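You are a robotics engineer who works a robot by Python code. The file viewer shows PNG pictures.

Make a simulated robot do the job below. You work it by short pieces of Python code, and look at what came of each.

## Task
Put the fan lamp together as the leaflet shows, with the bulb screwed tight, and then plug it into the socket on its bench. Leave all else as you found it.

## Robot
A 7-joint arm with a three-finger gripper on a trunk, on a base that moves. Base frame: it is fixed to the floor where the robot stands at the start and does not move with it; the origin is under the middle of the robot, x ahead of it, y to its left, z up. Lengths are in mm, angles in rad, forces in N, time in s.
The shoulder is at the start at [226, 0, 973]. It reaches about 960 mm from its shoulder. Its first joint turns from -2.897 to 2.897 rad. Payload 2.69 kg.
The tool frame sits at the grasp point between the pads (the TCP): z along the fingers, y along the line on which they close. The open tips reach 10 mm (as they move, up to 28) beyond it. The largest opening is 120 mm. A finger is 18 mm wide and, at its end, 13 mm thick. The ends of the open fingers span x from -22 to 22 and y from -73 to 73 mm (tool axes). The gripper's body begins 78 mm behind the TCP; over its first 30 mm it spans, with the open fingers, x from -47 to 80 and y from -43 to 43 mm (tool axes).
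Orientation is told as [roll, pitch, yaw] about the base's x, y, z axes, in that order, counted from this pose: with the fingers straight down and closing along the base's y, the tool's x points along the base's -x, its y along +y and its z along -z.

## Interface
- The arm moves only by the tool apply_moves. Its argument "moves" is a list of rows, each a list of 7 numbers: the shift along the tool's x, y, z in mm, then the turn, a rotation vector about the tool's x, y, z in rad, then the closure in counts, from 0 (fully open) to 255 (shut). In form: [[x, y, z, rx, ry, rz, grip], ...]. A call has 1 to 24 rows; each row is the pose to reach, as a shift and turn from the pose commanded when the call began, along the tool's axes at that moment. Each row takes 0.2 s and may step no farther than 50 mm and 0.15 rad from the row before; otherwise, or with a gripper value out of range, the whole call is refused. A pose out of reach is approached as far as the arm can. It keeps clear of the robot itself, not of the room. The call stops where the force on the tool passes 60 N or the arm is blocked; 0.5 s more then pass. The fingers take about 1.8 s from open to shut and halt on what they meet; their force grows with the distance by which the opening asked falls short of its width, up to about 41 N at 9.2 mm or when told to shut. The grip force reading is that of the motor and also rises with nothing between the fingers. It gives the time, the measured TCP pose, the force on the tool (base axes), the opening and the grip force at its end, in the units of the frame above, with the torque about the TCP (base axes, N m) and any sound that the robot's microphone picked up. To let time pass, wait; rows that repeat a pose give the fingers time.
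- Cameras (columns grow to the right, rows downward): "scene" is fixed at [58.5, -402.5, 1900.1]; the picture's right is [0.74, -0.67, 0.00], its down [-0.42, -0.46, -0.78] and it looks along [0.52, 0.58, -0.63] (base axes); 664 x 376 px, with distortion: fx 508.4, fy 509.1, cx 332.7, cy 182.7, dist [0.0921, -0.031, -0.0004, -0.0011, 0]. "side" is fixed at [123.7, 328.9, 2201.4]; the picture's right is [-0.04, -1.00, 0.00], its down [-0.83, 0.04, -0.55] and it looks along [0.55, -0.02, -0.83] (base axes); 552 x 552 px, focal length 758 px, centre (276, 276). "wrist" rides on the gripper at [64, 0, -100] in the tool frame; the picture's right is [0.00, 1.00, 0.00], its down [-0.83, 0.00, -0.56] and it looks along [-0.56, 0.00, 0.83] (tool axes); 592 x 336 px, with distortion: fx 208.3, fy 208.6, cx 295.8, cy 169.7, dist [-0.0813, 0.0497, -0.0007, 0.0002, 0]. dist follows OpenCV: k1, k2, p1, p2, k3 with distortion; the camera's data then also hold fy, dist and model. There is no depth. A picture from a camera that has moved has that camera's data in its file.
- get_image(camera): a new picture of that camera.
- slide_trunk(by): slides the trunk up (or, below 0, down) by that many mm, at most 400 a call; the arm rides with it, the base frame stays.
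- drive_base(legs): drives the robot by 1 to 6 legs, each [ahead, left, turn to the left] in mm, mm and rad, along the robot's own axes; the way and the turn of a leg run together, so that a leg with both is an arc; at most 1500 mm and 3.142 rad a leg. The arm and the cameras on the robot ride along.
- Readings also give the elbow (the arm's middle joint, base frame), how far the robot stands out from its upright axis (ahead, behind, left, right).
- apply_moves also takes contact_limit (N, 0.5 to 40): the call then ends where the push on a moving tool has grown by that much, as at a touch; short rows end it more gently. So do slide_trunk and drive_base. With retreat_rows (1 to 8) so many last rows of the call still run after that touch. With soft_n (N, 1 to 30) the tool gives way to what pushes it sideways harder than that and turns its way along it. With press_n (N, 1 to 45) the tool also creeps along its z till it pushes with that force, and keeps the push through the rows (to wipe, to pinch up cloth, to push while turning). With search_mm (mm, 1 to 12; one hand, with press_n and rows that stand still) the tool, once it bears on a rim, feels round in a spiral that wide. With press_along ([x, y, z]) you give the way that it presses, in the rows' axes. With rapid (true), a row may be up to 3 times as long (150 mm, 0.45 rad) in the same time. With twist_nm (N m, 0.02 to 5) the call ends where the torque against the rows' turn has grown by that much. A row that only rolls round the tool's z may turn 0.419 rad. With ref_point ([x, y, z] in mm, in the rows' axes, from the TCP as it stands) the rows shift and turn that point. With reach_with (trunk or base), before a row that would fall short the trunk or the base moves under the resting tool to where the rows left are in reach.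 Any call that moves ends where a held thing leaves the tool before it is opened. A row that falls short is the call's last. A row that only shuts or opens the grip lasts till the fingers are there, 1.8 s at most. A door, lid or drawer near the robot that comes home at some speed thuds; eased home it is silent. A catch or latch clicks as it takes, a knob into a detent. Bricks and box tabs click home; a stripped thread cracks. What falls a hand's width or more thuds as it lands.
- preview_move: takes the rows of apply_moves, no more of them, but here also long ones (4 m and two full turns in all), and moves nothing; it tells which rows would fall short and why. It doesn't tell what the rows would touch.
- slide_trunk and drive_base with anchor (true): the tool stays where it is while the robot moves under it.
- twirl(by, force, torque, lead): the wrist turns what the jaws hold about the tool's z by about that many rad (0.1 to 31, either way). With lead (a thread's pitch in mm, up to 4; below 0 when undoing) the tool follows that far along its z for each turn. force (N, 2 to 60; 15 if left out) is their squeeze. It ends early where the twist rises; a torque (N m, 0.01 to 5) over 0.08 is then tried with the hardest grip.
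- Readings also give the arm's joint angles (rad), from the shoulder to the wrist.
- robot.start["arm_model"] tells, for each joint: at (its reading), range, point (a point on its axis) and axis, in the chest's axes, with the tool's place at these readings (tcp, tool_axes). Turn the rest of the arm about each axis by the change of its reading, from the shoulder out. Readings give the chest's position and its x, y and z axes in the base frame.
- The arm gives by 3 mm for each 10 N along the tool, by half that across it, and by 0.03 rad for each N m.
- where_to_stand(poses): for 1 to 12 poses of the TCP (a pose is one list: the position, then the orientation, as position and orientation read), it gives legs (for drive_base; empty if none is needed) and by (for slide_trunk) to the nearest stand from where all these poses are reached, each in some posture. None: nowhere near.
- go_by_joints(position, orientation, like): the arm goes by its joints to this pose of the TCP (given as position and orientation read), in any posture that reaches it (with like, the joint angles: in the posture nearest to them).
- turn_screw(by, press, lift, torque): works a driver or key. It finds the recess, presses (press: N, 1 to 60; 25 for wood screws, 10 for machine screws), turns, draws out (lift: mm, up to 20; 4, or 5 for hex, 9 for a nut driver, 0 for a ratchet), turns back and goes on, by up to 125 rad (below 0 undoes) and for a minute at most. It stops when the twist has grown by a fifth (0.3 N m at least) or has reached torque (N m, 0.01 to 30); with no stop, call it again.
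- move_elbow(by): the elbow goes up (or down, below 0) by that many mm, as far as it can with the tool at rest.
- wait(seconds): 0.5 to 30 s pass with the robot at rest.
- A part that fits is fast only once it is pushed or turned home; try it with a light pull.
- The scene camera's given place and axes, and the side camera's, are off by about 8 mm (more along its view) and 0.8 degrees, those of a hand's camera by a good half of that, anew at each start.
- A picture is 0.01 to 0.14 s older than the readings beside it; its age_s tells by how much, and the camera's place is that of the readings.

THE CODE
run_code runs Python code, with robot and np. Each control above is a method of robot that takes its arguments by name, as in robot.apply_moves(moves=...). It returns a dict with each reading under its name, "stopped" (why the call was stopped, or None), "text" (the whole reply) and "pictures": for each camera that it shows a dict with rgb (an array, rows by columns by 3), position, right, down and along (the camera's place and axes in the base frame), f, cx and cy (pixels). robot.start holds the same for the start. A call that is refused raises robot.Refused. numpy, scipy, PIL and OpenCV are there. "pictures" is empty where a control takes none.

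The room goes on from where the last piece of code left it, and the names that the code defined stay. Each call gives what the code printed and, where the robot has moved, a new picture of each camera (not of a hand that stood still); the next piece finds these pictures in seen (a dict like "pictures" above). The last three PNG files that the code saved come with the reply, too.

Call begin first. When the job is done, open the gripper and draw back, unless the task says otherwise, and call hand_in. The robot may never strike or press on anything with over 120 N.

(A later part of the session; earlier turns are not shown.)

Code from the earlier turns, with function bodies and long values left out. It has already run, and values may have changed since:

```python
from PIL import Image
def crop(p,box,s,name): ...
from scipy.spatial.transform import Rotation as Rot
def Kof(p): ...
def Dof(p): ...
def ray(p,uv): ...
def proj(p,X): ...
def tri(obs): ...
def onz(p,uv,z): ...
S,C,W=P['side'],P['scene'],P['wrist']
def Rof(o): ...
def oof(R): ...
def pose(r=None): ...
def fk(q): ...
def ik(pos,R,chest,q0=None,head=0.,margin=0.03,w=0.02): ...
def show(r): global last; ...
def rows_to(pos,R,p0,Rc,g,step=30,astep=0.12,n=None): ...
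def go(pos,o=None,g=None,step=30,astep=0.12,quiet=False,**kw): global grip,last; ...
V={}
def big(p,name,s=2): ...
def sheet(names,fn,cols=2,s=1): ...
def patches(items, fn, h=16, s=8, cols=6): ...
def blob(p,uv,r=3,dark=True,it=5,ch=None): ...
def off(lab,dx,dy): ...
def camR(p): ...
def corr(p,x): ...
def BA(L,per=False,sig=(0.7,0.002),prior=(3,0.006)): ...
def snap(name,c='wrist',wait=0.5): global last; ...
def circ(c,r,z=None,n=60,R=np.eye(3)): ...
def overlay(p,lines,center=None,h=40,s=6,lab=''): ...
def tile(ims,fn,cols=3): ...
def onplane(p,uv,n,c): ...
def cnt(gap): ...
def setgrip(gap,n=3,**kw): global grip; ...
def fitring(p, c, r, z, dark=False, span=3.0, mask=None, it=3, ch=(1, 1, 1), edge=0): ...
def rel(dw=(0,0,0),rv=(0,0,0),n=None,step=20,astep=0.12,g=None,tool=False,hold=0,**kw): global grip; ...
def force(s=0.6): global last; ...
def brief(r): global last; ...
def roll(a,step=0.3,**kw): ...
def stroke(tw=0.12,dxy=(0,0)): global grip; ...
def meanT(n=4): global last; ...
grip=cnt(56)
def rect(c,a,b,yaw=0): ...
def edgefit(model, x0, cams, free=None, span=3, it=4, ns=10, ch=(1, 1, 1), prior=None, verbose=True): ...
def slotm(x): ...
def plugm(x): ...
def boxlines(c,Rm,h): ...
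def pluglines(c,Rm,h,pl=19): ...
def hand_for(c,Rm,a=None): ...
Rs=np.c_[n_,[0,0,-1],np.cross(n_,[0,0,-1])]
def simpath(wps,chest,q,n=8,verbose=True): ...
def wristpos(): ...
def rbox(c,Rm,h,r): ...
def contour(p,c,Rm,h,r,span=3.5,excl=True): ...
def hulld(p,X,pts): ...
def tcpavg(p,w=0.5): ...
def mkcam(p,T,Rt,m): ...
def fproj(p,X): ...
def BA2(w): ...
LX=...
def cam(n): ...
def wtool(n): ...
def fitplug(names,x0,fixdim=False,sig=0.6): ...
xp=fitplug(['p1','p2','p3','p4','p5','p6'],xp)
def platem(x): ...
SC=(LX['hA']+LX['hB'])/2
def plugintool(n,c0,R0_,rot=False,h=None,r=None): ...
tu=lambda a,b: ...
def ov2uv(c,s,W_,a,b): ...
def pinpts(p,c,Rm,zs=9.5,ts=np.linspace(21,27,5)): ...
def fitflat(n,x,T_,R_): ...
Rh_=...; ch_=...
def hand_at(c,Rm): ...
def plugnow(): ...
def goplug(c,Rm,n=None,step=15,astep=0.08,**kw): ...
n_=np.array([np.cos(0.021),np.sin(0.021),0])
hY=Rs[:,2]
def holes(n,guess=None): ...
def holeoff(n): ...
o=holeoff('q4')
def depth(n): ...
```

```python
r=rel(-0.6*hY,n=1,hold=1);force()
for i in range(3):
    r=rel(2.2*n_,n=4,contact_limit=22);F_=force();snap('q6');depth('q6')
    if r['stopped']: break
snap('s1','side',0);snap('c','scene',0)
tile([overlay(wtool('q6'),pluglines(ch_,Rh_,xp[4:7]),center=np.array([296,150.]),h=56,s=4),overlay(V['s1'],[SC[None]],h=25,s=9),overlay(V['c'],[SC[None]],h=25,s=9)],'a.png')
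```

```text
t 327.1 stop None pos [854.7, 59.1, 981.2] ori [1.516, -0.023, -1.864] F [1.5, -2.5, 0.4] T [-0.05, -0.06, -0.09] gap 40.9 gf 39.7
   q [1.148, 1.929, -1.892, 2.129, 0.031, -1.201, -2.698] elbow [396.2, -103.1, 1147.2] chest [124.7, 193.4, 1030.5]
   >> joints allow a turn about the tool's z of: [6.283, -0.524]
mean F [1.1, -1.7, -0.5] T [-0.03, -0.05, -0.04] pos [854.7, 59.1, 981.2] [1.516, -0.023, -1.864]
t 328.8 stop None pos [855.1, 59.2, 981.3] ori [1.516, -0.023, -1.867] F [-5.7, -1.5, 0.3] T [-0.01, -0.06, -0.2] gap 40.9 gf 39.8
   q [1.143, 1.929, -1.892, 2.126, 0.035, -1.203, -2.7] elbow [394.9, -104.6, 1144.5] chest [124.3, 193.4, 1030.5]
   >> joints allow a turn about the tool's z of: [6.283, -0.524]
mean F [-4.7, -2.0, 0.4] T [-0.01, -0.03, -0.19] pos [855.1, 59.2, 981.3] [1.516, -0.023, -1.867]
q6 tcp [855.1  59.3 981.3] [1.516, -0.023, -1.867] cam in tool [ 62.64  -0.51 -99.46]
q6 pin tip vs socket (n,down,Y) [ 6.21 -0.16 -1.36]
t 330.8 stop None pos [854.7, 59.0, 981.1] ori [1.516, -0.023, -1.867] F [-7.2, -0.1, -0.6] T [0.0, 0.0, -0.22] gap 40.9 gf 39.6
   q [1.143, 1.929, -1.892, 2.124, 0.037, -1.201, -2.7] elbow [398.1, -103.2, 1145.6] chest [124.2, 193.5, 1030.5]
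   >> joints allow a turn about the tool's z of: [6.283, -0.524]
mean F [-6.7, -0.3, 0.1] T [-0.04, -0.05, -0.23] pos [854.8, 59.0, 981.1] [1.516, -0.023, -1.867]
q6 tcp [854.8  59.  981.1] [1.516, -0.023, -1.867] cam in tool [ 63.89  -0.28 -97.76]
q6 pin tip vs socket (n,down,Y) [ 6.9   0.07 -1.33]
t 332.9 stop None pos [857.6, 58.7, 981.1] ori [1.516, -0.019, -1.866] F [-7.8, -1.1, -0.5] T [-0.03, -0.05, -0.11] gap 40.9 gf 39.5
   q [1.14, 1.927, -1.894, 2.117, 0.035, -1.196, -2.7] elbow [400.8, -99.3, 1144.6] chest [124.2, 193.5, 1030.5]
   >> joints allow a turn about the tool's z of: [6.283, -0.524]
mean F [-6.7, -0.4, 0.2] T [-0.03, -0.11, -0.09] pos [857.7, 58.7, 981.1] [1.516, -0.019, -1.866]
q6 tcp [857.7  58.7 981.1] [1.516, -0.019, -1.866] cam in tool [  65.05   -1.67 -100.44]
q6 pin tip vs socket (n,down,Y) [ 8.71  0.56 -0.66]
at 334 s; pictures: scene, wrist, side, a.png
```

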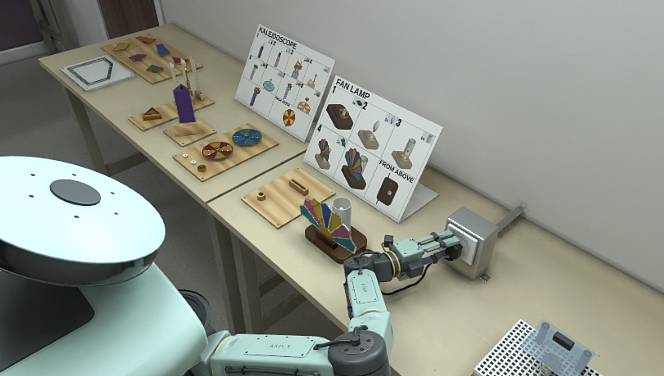

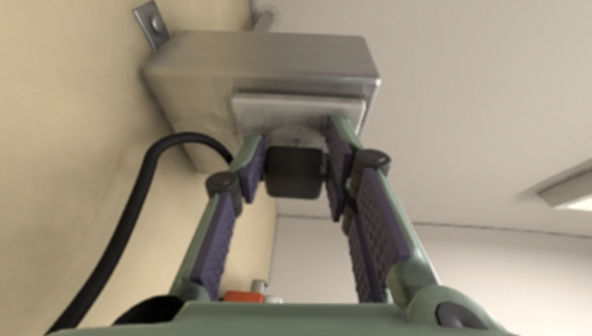

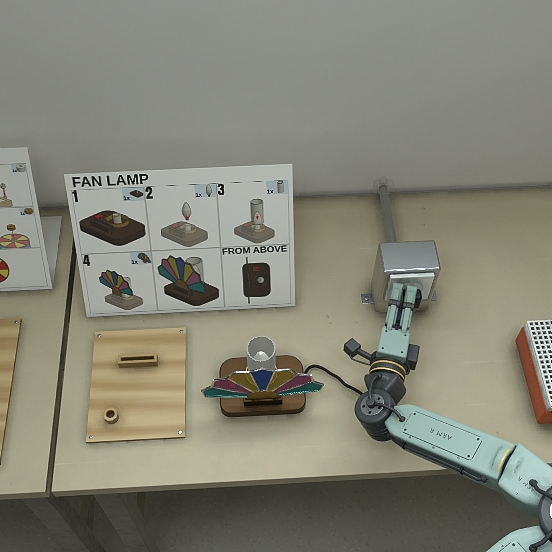

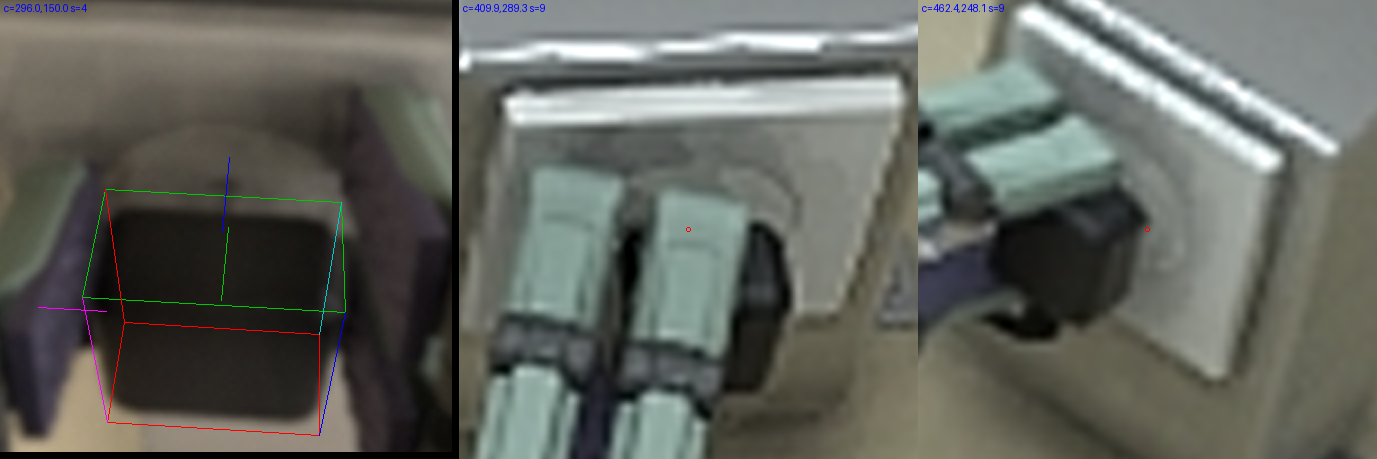

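```python
for i in range(5):
    r=brief(robot.apply_moves(moves=[[*map(float,pose()[1].T@n_*1.5*k/3),0,0,0,grip] for k in(1,2,3)],contact_limit=15));T_,F_=meanT(2);print('   F',F_,'T',T_);snap('q7');depth('q7')
    if r['stopped'] or F_[0]<-12 or T_[2]>0: break
snap('s1','side',0);snap('c','scene',0)
tile([overlay(wtool('q7'),pluglines(ch_,Rh_,xp[4:7]),center=np.array([296,150.]),h=56,s=4),overlay(V['s1'],[SC[None]],h=25,s=9),overlay(V['c'],[SC[None]],h=25,s=9)],'a.png')
```

```text
t 334.8 stop None pos [857.8, 58.7, 981.0] ori [1.518, -0.019, -1.866] F [-9.7, -0.8, -1.0] T [-0.03, -0.18, -0.09] gap 40.9 gf 40.2 q7 -2.698 []
   F [-13.9   -2.4   -0.35] T [ 0.01 -0.19 -0.1 ]
q7 tcp [857.9  58.8 981. ] [1.52, -0.02, -1.868] cam in tool [  64.88   -1.41 -100.48]
q7 pin tip vs socket (n,down,Y) [ 8.88  0.42 -0.67]
at 336 s; pictures: scene, wrist, side, a.png
```

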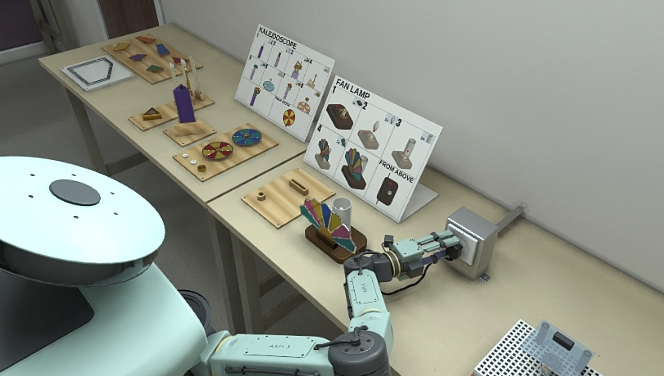

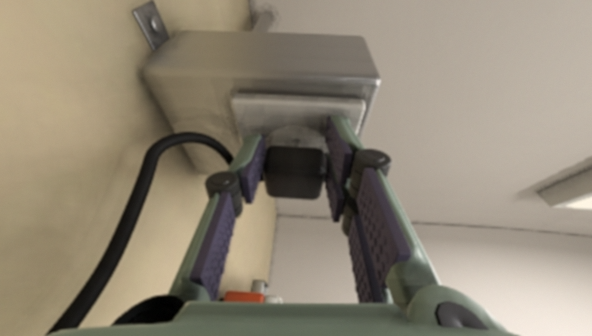

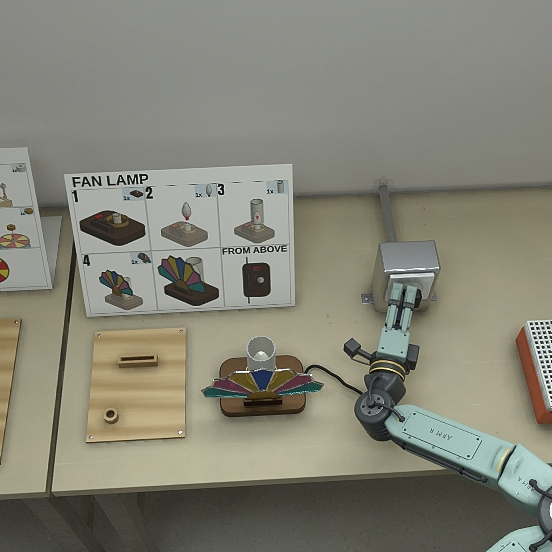

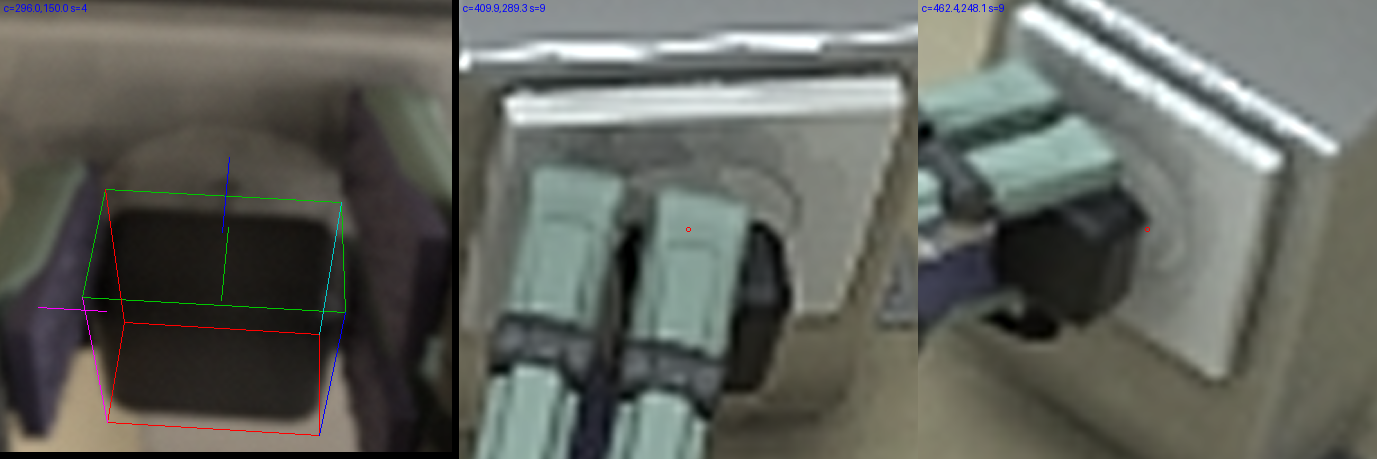

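```python
r=rel(-3.2*n_,n=3,hold=1);force()
setgrip(48.5);force();snap('q8')
r=rel([0.5,0,-42],tool=True,step=4,contact_limit=3);snap('q9');snap('s1','side',0);snap('c','scene',0)
tile([overlay(wtool('q9'),[SC[None]],center=np.array([296,140.]),h=56,s=4),overlay(V['s1'],[SC[None]],h=25,s=9),overlay(V['c'],[SC[None]],h=25,s=9)],'a.png')
```

```text
t 337.2 stop None pos [857.8, 58.6, 981.0] ori [1.521, -0.02, -1.862] F [-4.2, -1.5, -0.5] T [-0.07, -0.18, -0.04] gap 40.9 gf 39.4
   q [1.141, 1.925, -1.894, 2.117, 0.028, -1.192, -2.697] elbow [395.7, -104.7, 1144.3] chest [125.3, 192.7, 1030.1]
   >> joints allow a turn about the tool's z of: [6.283, -0.524]
mean F [-4.3, -0.5, 0.0] T [0.01, -0.12, 0.01] pos [857.8, 58.6, 981.0] [1.521, -0.021, -1.86]
t 339.2 stop None pos [857.8, 58.5, 981.0] ori [1.522, -0.019, -1.86] F [-0.2, -0.3, -0.1] T [0.04, -0.01, 0.0] gap 48.3 gf 0.1
   q [1.143, 1.925, -1.895, 2.117, 0.024, -1.194, -2.695] elbow [396.6, -103.7, 1142.9] chest [125.3, 192.5, 1030.0]
   >> mean force: [0.0, -0.34, -0.19]
   >> joints allow a turn about the tool's z of: [6.283, -0.524]
mean F [0.5, 0.7, -0.4] T [-0.02, -0.01, -0.01] pos [857.7, 58.5, 981.0] [1.522, -0.019, -1.86]
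q8 tcp [857.7  58.5 980.9] [1.522, -0.019, -1.86] cam in tool [ 65.33   0.38 -99.73]
t 343.0 stop None pos [819.1, 74.1, 982.8] ori [1.513, -0.017, -1.859] F [0.3, -0.5, 0.8] T [0.0, -0.04, 0.0] gap 48.3 gf 0.0
   q [1.189, 1.951, -1.874, 2.25, 0.042, -1.272, -2.688] elbow [384.5, -107.8, 1153.3] chest [125.4, 192.5, 1030.0]
   >> joints allow a turn about the tool's z of: [6.283, -0.524]
q9 tcp [819.3  74.1 982.8] [1.513, -0.017, -1.859] cam in tool [ 62.56  -1.22 -98.45]
at 344 s; pictures: scene, wrist, side, a.png
```

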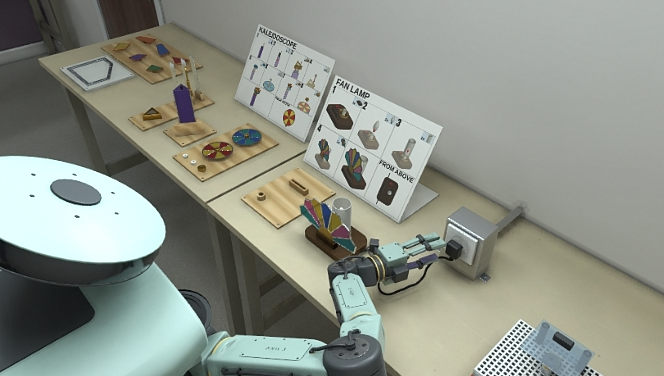

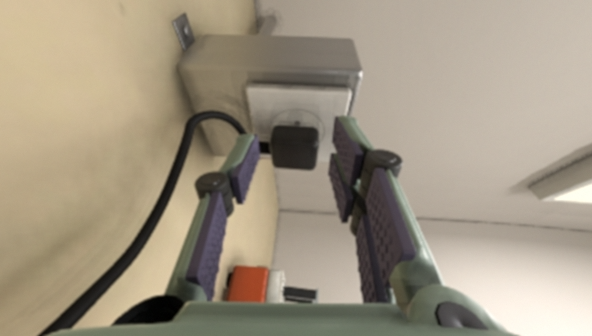

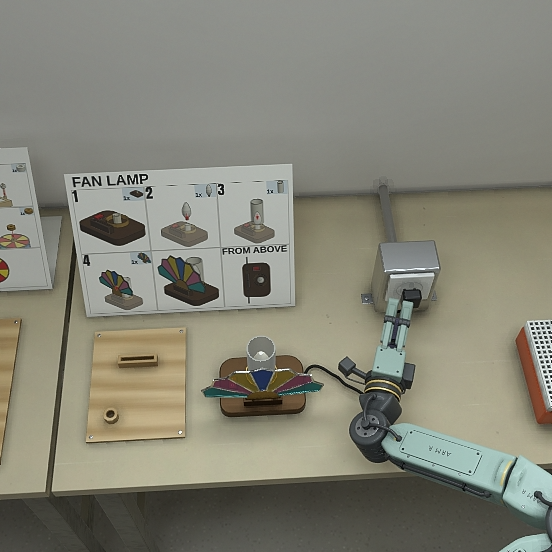

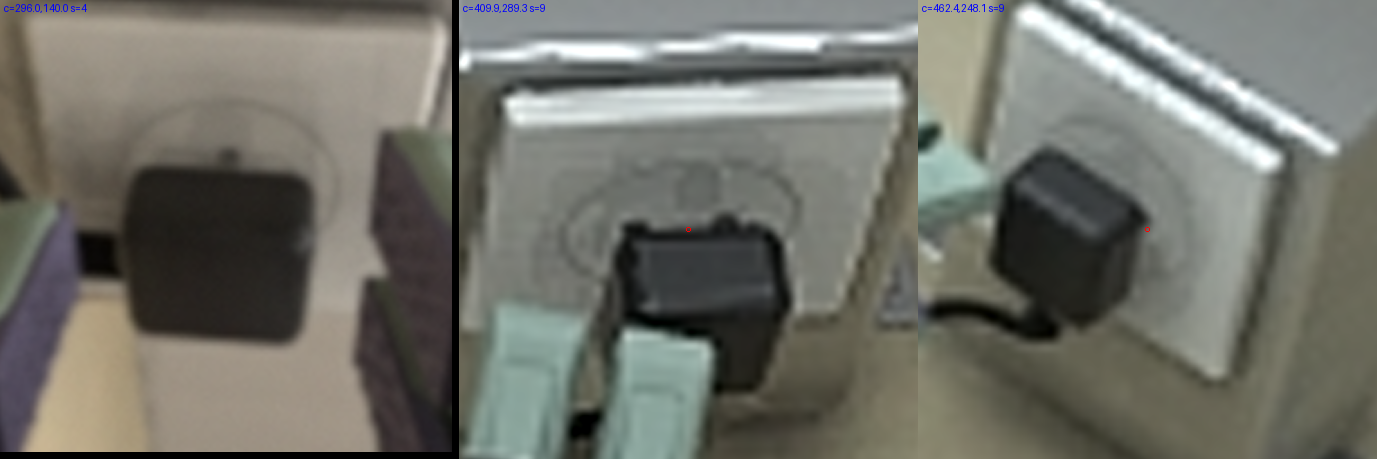

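```python
rel([0,0,-10],tool=True,n=2)
setgrip(3)
Rpush=np.c_[hY,np.cross(n_,hY),n_];print(Rpush)
r=go(SC-76*n_,Rpush,step=8,astep=0.06,contact_limit=4);snap('u1')
r=go(SC-56*n_,Rpush,step=2,contact_limit=3.5);force();snap('u2')
print('TCP to plate',n_@(SC-tcpavg(V['u2'])[0]))
```

```text
t 344.2 stop None pos [808.9, 75.3, 982.7] ori [1.513, -0.017, -1.859] F [-0.6, -0.5, 0.7] T [-0.01, 0.03, -0.04] gap 48.3 gf 0.1
   q [1.199, 1.958, -1.869, 2.279, 0.044, -1.292, -2.684] elbow [383.1, -110.2, 1156.1] chest [125.3, 192.5, 1030.0]
   >> joints allow a turn about the tool's z of: [6.283, -0.524]
t 345.6 stop None pos [808.9, 74.9, 982.5] ori [1.513, -0.017, -1.859] F [0.5, -0.9, -0.1] T [0.02, 0.01, 0.05] gap 3.9 gf 0.1
   q [1.199, 1.958, -1.871, 2.279, 0.042, -1.292, -2.684] elbow [383.1, -110.2, 1156.1] chest [125.3, 192.5, 1030.0]
   >> mean force: [-0.02, 0.02, 0.13]
   >> joints allow a turn about the tool's z of: [6.283, -0.524]
[[-0.02  0.    1.  ]
 [ 1.   -0.    0.02]
 [ 0.    1.    0.  ]]
t 347.7 stop None pos [816.7, 37.4, 982.9] ori [1.575, -0.001, -1.555] F [-0.2, 0.0, -0.2] T [0.02, 0.03, -0.02] gap 3.9 gf 0.0
   q [1.442, 1.871, -1.881, 2.187, -0.405, -0.773, -2.513] elbow [304.7, -145.9, 1127.5] chest [125.4, 192.6, 1030.0]
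   >> joints allow a turn about the tool's z of: [6.283, -0.349]
u1 tcp [816.6  37.3 982.8] [1.577, -0.004, -1.558] cam in tool [ 64.48  -2.43 -98.9 ]
t 350.8 stop stopped in row 11: the force on the tool changed by as much as was asked; the commanded pose now lies on the row's line, as far along as the tool got pos [832.1, 36.7, 979.4] ori [1.57, 0.002, -1.548] F [-0.6, -0.6, -0.7] T [0.04, -0.01, -0.08] gap 3.9 gf 0.0
   q [1.408, 1.862, -1.887, 2.136, -0.403, -0.747, -2.505] elbow [315.6, -145.9, 1120.1] chest [125.3, 192.5, 1030.0]
   >> joints allow a turn about the tool's z of: [6.283, -0.524]
   >> stopped in row 11: the force on the tool changed by as much as was asked; the commanded pose now lies on the row's line, as far along as the tool got
mean F [-0.3, -0.4, -0.7] T [0.0, 0.01, -0.03] pos [832.1, 36.6, 979.3] [1.57, 0.002, -1.548]
u2 tcp [832.   36.6 979.3] [1.57, 0.002, -1.548] cam in tool [ 63.06  -0.   -98.49]
TCP to plate 60.46435937384836
at 352 s; pictures: scene, wrist, side
```

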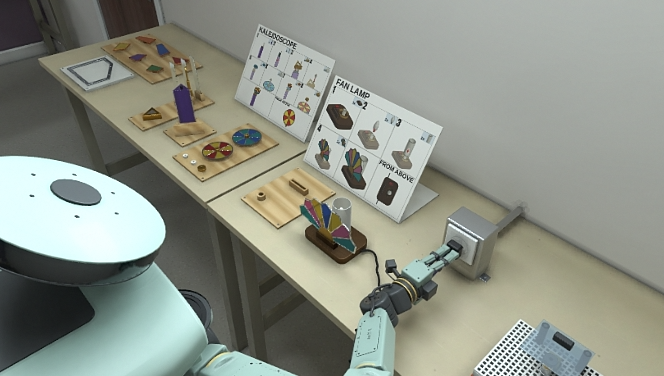

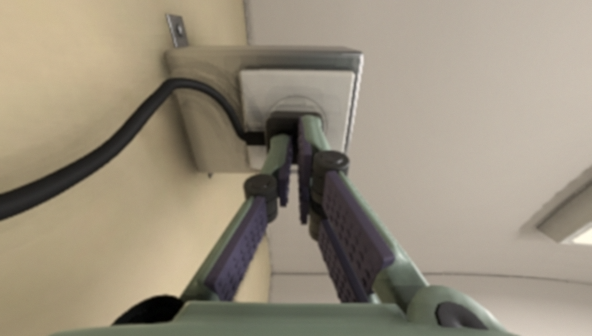

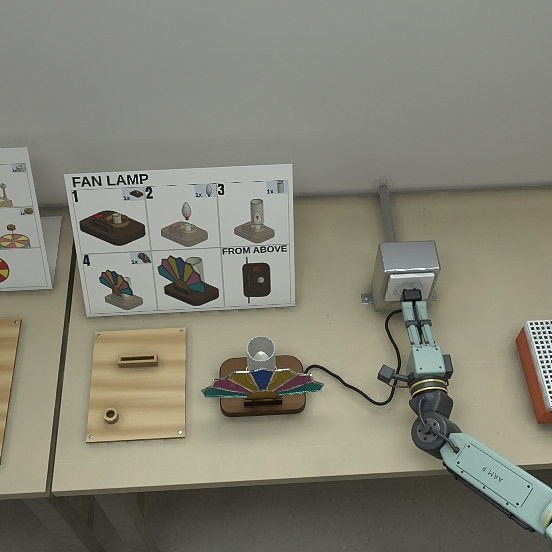

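```python
for i in range(14):
    r=robot.apply_moves(moves=[[0,0,2*k/3,0,0,0,grip] for k in(1,2,3)],contact_limit=25);last=r
    extra=[l for l in r['text'].split('\n') if 'sound' in l.lower() or 'click' in l.lower()]
    T_,F_=meanT(1);p=robot.get_image(camera='wrist')['pictures']['wrist'];p=dict(p);p['tcp'],p['R']=pose()
    dpl=n_@(SC-tcpavg(p)[0])
    print(i,r['stopped'],'F',F_,'T',T_,'to plate %.1f'%dpl,extra)
    if F_[0]<-32 or r['stopped']: break
snap('u3');snap('s1','side',0);snap('c','scene',0)
tile([overlay(wtool('u3'),[SC[None]],center=np.array([296,130.]),h=45,s=5),overlay(V['s1'],[SC[None]],h=25,s=9),overlay(V['c'],[SC[None]],h=25,s=9)],'a.png')
```

```text
0 None F [-3.4 -0.9 -0.2] T [-0.02 -0.08 -0.01] to plate 60.2 []
1 None F [-5.6 -0.8  1.1] T [ 0.01 -0.07 -0.02] to plate 58.4 []
2 None F [-6.1 -0.7  1.9] T [-0.03 -0.12 -0.06] to plate 57.3 []
3 None F [-8.  -0.5  4.1] T [-0.02 -0.17 -0.01] to plate 55.5 []
4 None F [-9.3 -0.9  4.8] T [ 0.   -0.17 -0.01] to plate 55.1 []
5 None F [-15.3  -1.1   3.7] T [-0.03 -0.12 -0.05] to plate 55.2 []
6 None F [-18.   -0.7   2.9] T [-0.03 -0.15 -0.02] to plate 55.0 []
7 None F [-21.   -1.    2.8] T [-0.04 -0.09 -0.01] to plate 52.9 []
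8 None F [-18.3  -1.4   3.1] T [ 0.02 -0.12 -0.02] to plate 49.6 []
9 None F [-21.7  -1.8   5.1] T [ 0.   -0.14 -0.09] to plate 49.3 []
10 None F [-25.5  -1.1   4.2] T [ 0.01 -0.14 -0.01] to plate 49.1 []
11 None F [-30.9  -0.4   4.5] T [ 0.01 -0.12 -0.02] to plate 49.0 []
12 None F [-35.6  -2.6   4. ] T [ 0.01 -0.14  0.  ] to plate 49.0 []
u3 tcp [843.8  37.8 981.9] [1.578, 0.003, -1.551] cam in tool [ 61.87  -0.57 -99.3 ]
at 371 s; pictures: scene, wrist, side, a.png
```

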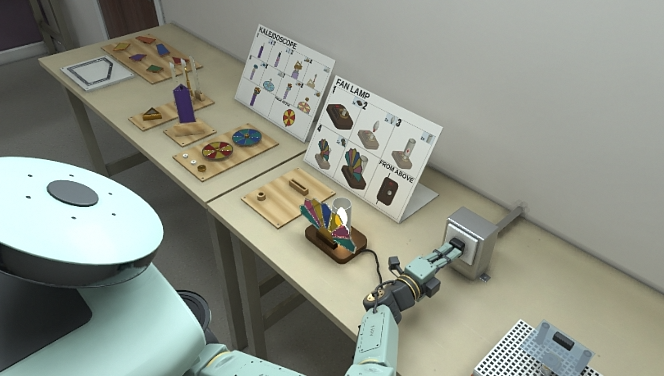

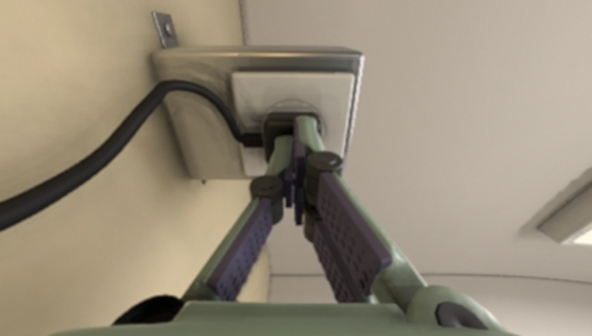

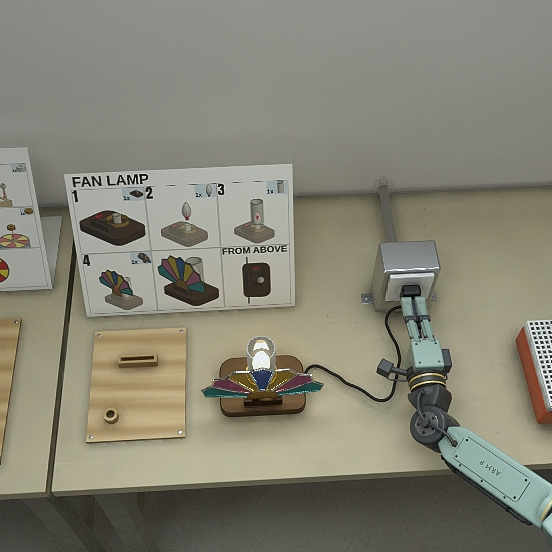

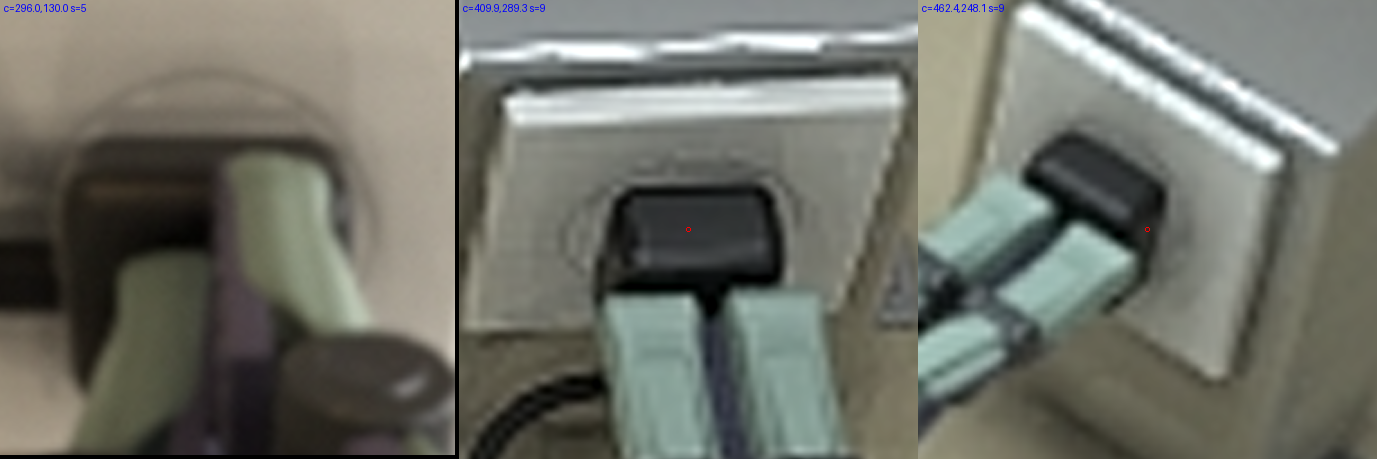

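```python
r=rel([0,0,-16],tool=True,n=8)
r=rel([0,0,-45],tool=True,step=10,contact_limit=6)
setgrip(70);snap('u4')
r=rel([-20,-10,75],step=15,contact_limit=6);snap('u5')
ln=boxlines(SC-11.2*n_,Rs,np.array([11.2,19.4,18.2]))
tile([overlay(cam(k),ln,h=50,s=6,lab=k) for k in('u4','u5')],'a.png')
```

```text
t 373.5 stop None pos [842.6, 36.7, 979.2] ori [1.57, 0.006, -1.551] F [-0.8, -0.8, -0.1] T [0.01, 0.01, -0.02] gap 2.4 gf 0.0
   q [1.382, 1.859, -1.89, 2.107, -0.398, -0.744, -2.499] elbow [321.1, -142.5, 1123.5] chest [125.6, 192.9, 1029.3]
   >> joints allow a turn about the tool's z of: [6.283, -0.524]
t 374.4 stop stopped in row 2: the held thing left the tool; the commanded pose is now the measured one pos [838.7, 36.8, 979.9] ori [1.57, 0.006, -1.551] F [0.2, 0.4, -0.6] T [0.04, 0.01, 0.04] gap 2.4 gf 0.0
   q [1.389, 1.862, -1.89, 2.119, -0.398, -0.749, -2.499] elbow [321.5, -143.2, 1122.1] chest [125.5, 192.9, 1029.4]
   >> joints allow a turn about the tool's z of: [6.283, -0.524]
   >> stopped in row 2: the held thing left the tool; the commanded pose is now the measured one
t 375.9 stop None pos [838.7, 36.8, 979.9] ori [1.57, 0.007, -1.551] F [0.3, -1.1, -0.1] T [0.01, 0.02, 0.0] gap 70.0 gf 0.1
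   q [1.389, 1.862, -1.89, 2.119, -0.398, -0.749, -2.499] elbow [322.2, -141.7, 1123.1] chest [125.5, 192.9, 1029.4]
   >> mean force: [-0.14, 0.09, -0.06]
   >> joints allow a turn about the tool's z of: [6.283, -0.524]
u4 tcp [838.7  36.8 979.9] [1.57, 0.007, -1.551] cam in tool [ 63.77  -0.93 -98.96]
t 380.1 stop None pos [818.9, 27.9, 1053.3] ori [1.568, 0.005, -1.551] F [0.4, -0.5, 0.8] T [0.0, 0.01, 0.0] gap 70.0 gf 0.0
   q [1.515, 1.958, -1.716, 2.175, -0.215, -0.649, -2.573] elbow [282.3, -137.3, 1164.5] chest [125.9, 193.3, 1031.6]
   >> joints allow a turn about the tool's z of: [6.283, 0.0]
u5 tcp [ 818.8   27.7 1053.7] [1.57, 0.006, -1.55] cam in tool [ 63.68   0.14 -99.4 ]
at 381 s; pictures: scene, wrist, side, a.png
```

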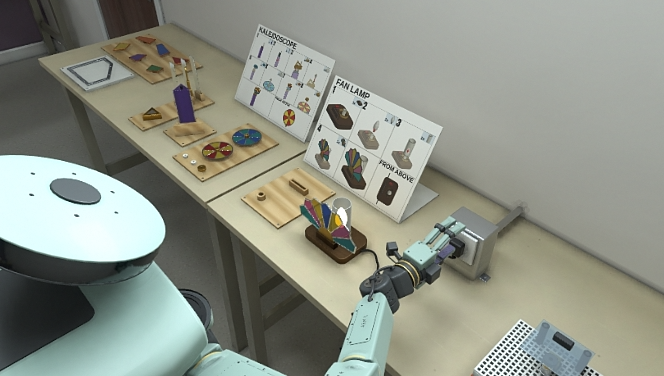

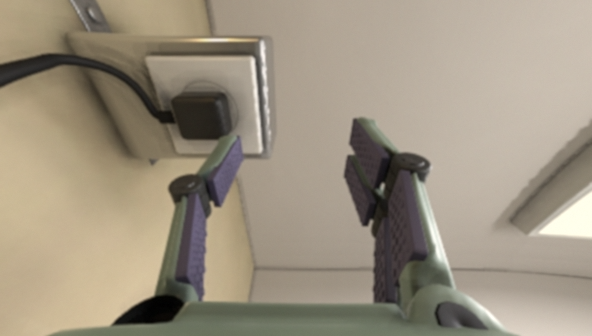

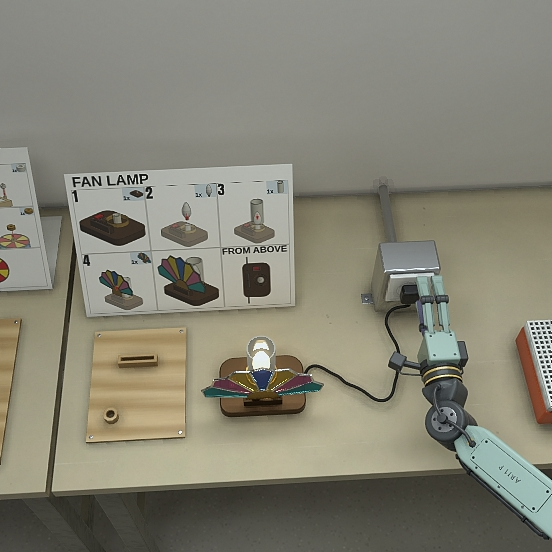

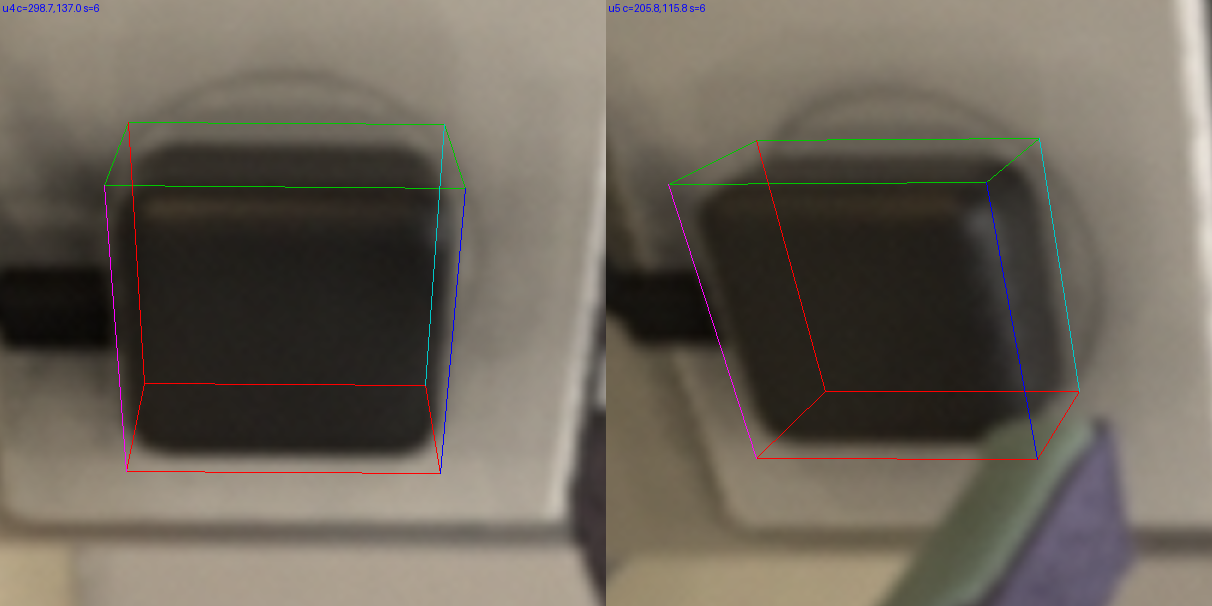

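```python
r=rel([-70,-40,70],step=20,contact_limit=8)
setgrip(120)
r=show(robot.drive_base(legs=[[-200,0,0]]))
robot.wait(seconds=3)
snap('s1','side');snap('c','scene',0)
a=np.hstack([S['rgb'][150:480],V['s1']['rgb'][150:480]]);Image.fromarray(a).save('a.png')
tile([overlay(V['s1'],[SC[None]],center=np.array([262,378.]),h=66,s=5),overlay(V['c'],[SC[None]],center=np.array([337,228.]),h=47,s=7)],'b.png')
Image.fromarray(np.vstack([C['rgb'],V['c']['rgb']])).save('c.png')
```

```text
t 385.3 stop None pos [750.0, -11.4, 1123.7] ori [1.57, 0.006, -1.55] F [-0.1, -0.8, -0.7] T [0.01, 0.01, -0.04] gap 70.0 gf 0.1
   q [1.826, 1.962, -1.461, 2.265, 0.012, -0.442, -2.742] elbow [175.9, -135.4, 1171.5] chest [124.9, 193.0, 1030.7]
   >> joints allow a turn about the tool's z of: [6.283, 0.0]
t 386.9 stop None pos [750.1, -11.3, 1123.6] ori [1.57, 0.006, -1.55] F [-0.9, -0.4, -0.4] T [0.01, -0.01, 0.0] gap 119.9 gf 0.1
   q [1.826, 1.962, -1.461, 2.265, 0.01, -0.442, -2.742] elbow [175.9, -135.4, 1171.5] chest [124.8, 193.0, 1030.7]
   >> mean force: [-0.11, 0.0, 0.17]
   >> joints allow a turn about the tool's z of: [6.283, 0.0]
t 389.0 stop None pos [546.0, -13.6, 1123.4] ori [1.569, 0.006, -1.551] F [-0.7, -0.4, -0.2] T [-0.03, -0.01, -0.02] gap 119.9 gf 0.1
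   q [1.826, 1.962, -1.461, 2.265, 0.01, -0.442, -2.742] elbow [-30.1, -139.4, 1169.9] chest [-78.3, 192.5, 1031.0]
at 392 s; pictures: scene, wrist, side, a.png, b.png, c.png
```

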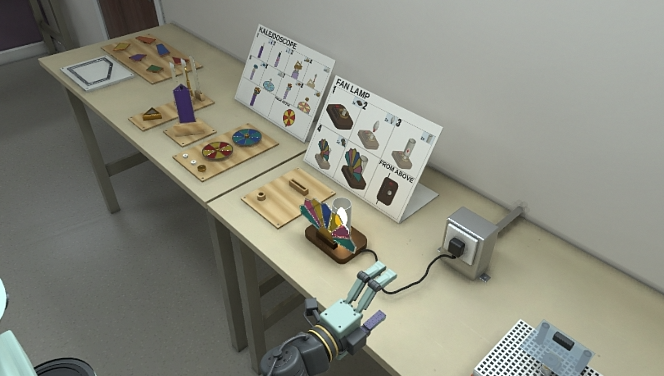

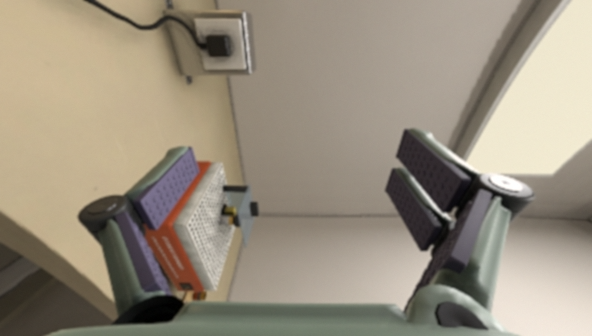

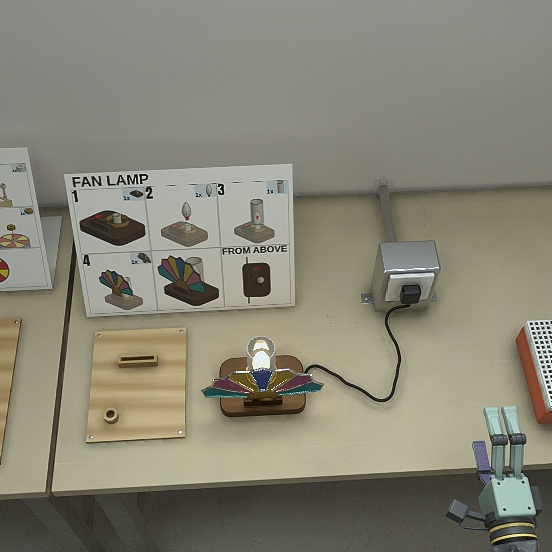

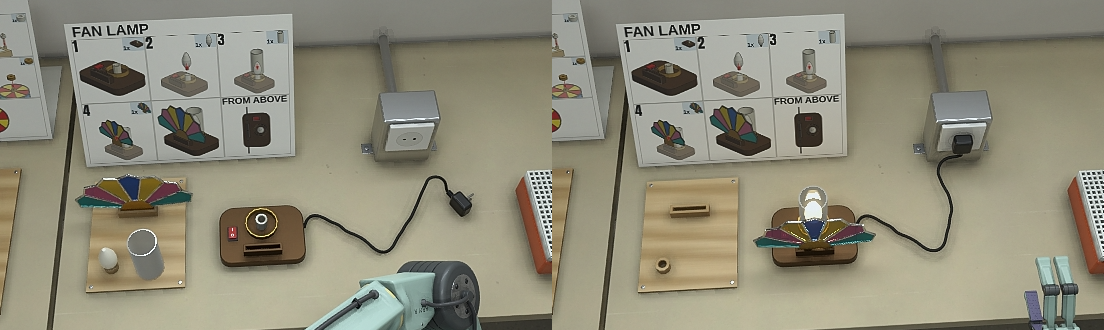

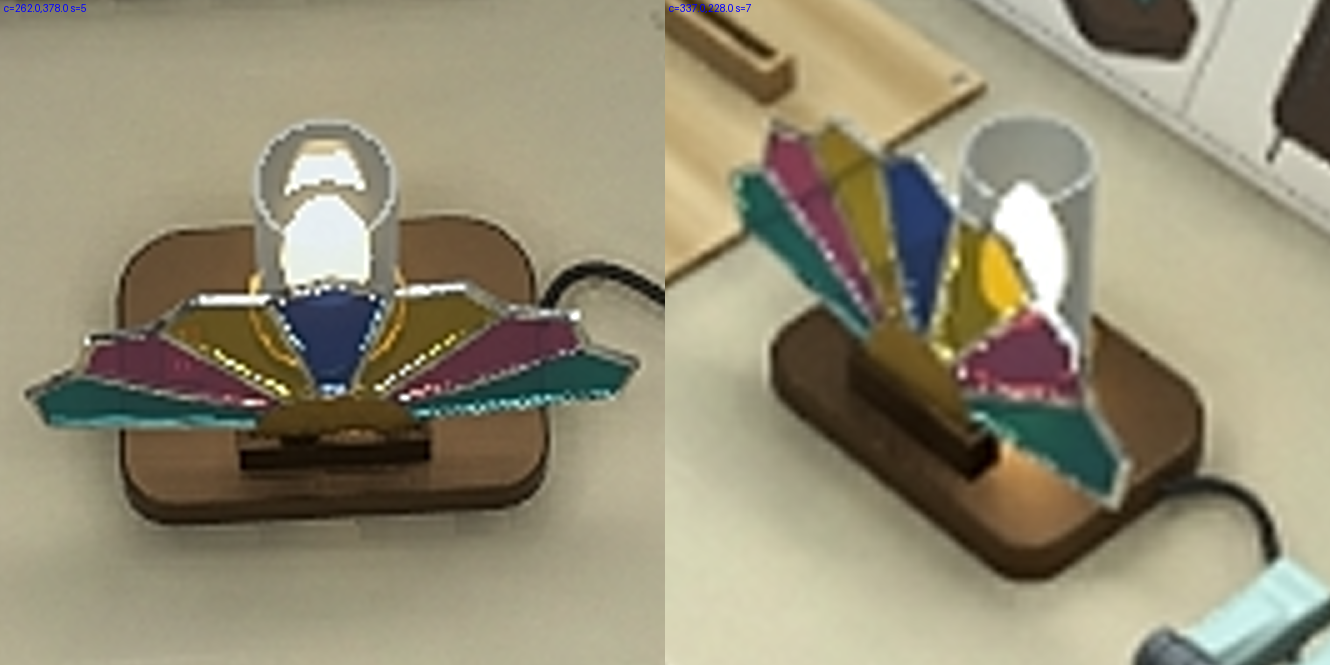

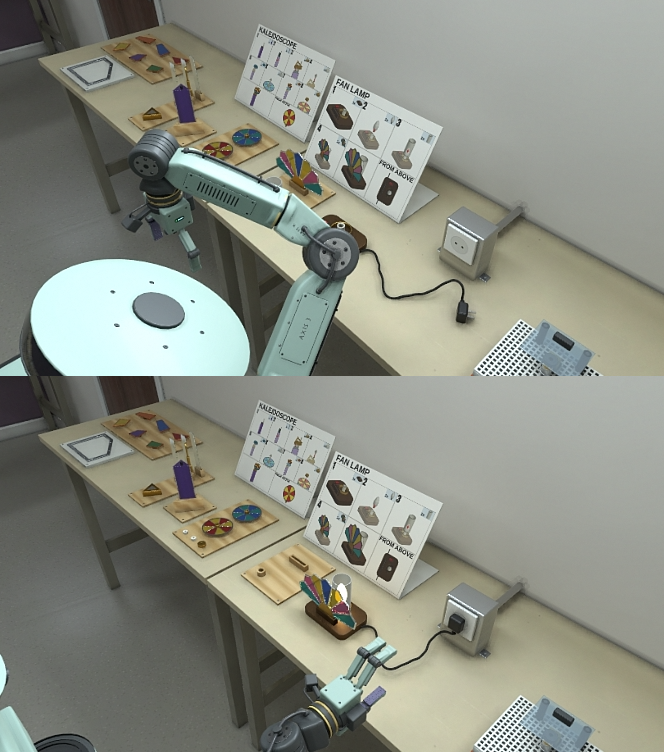

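Request:
hand_in()

```text
Handed in.
```

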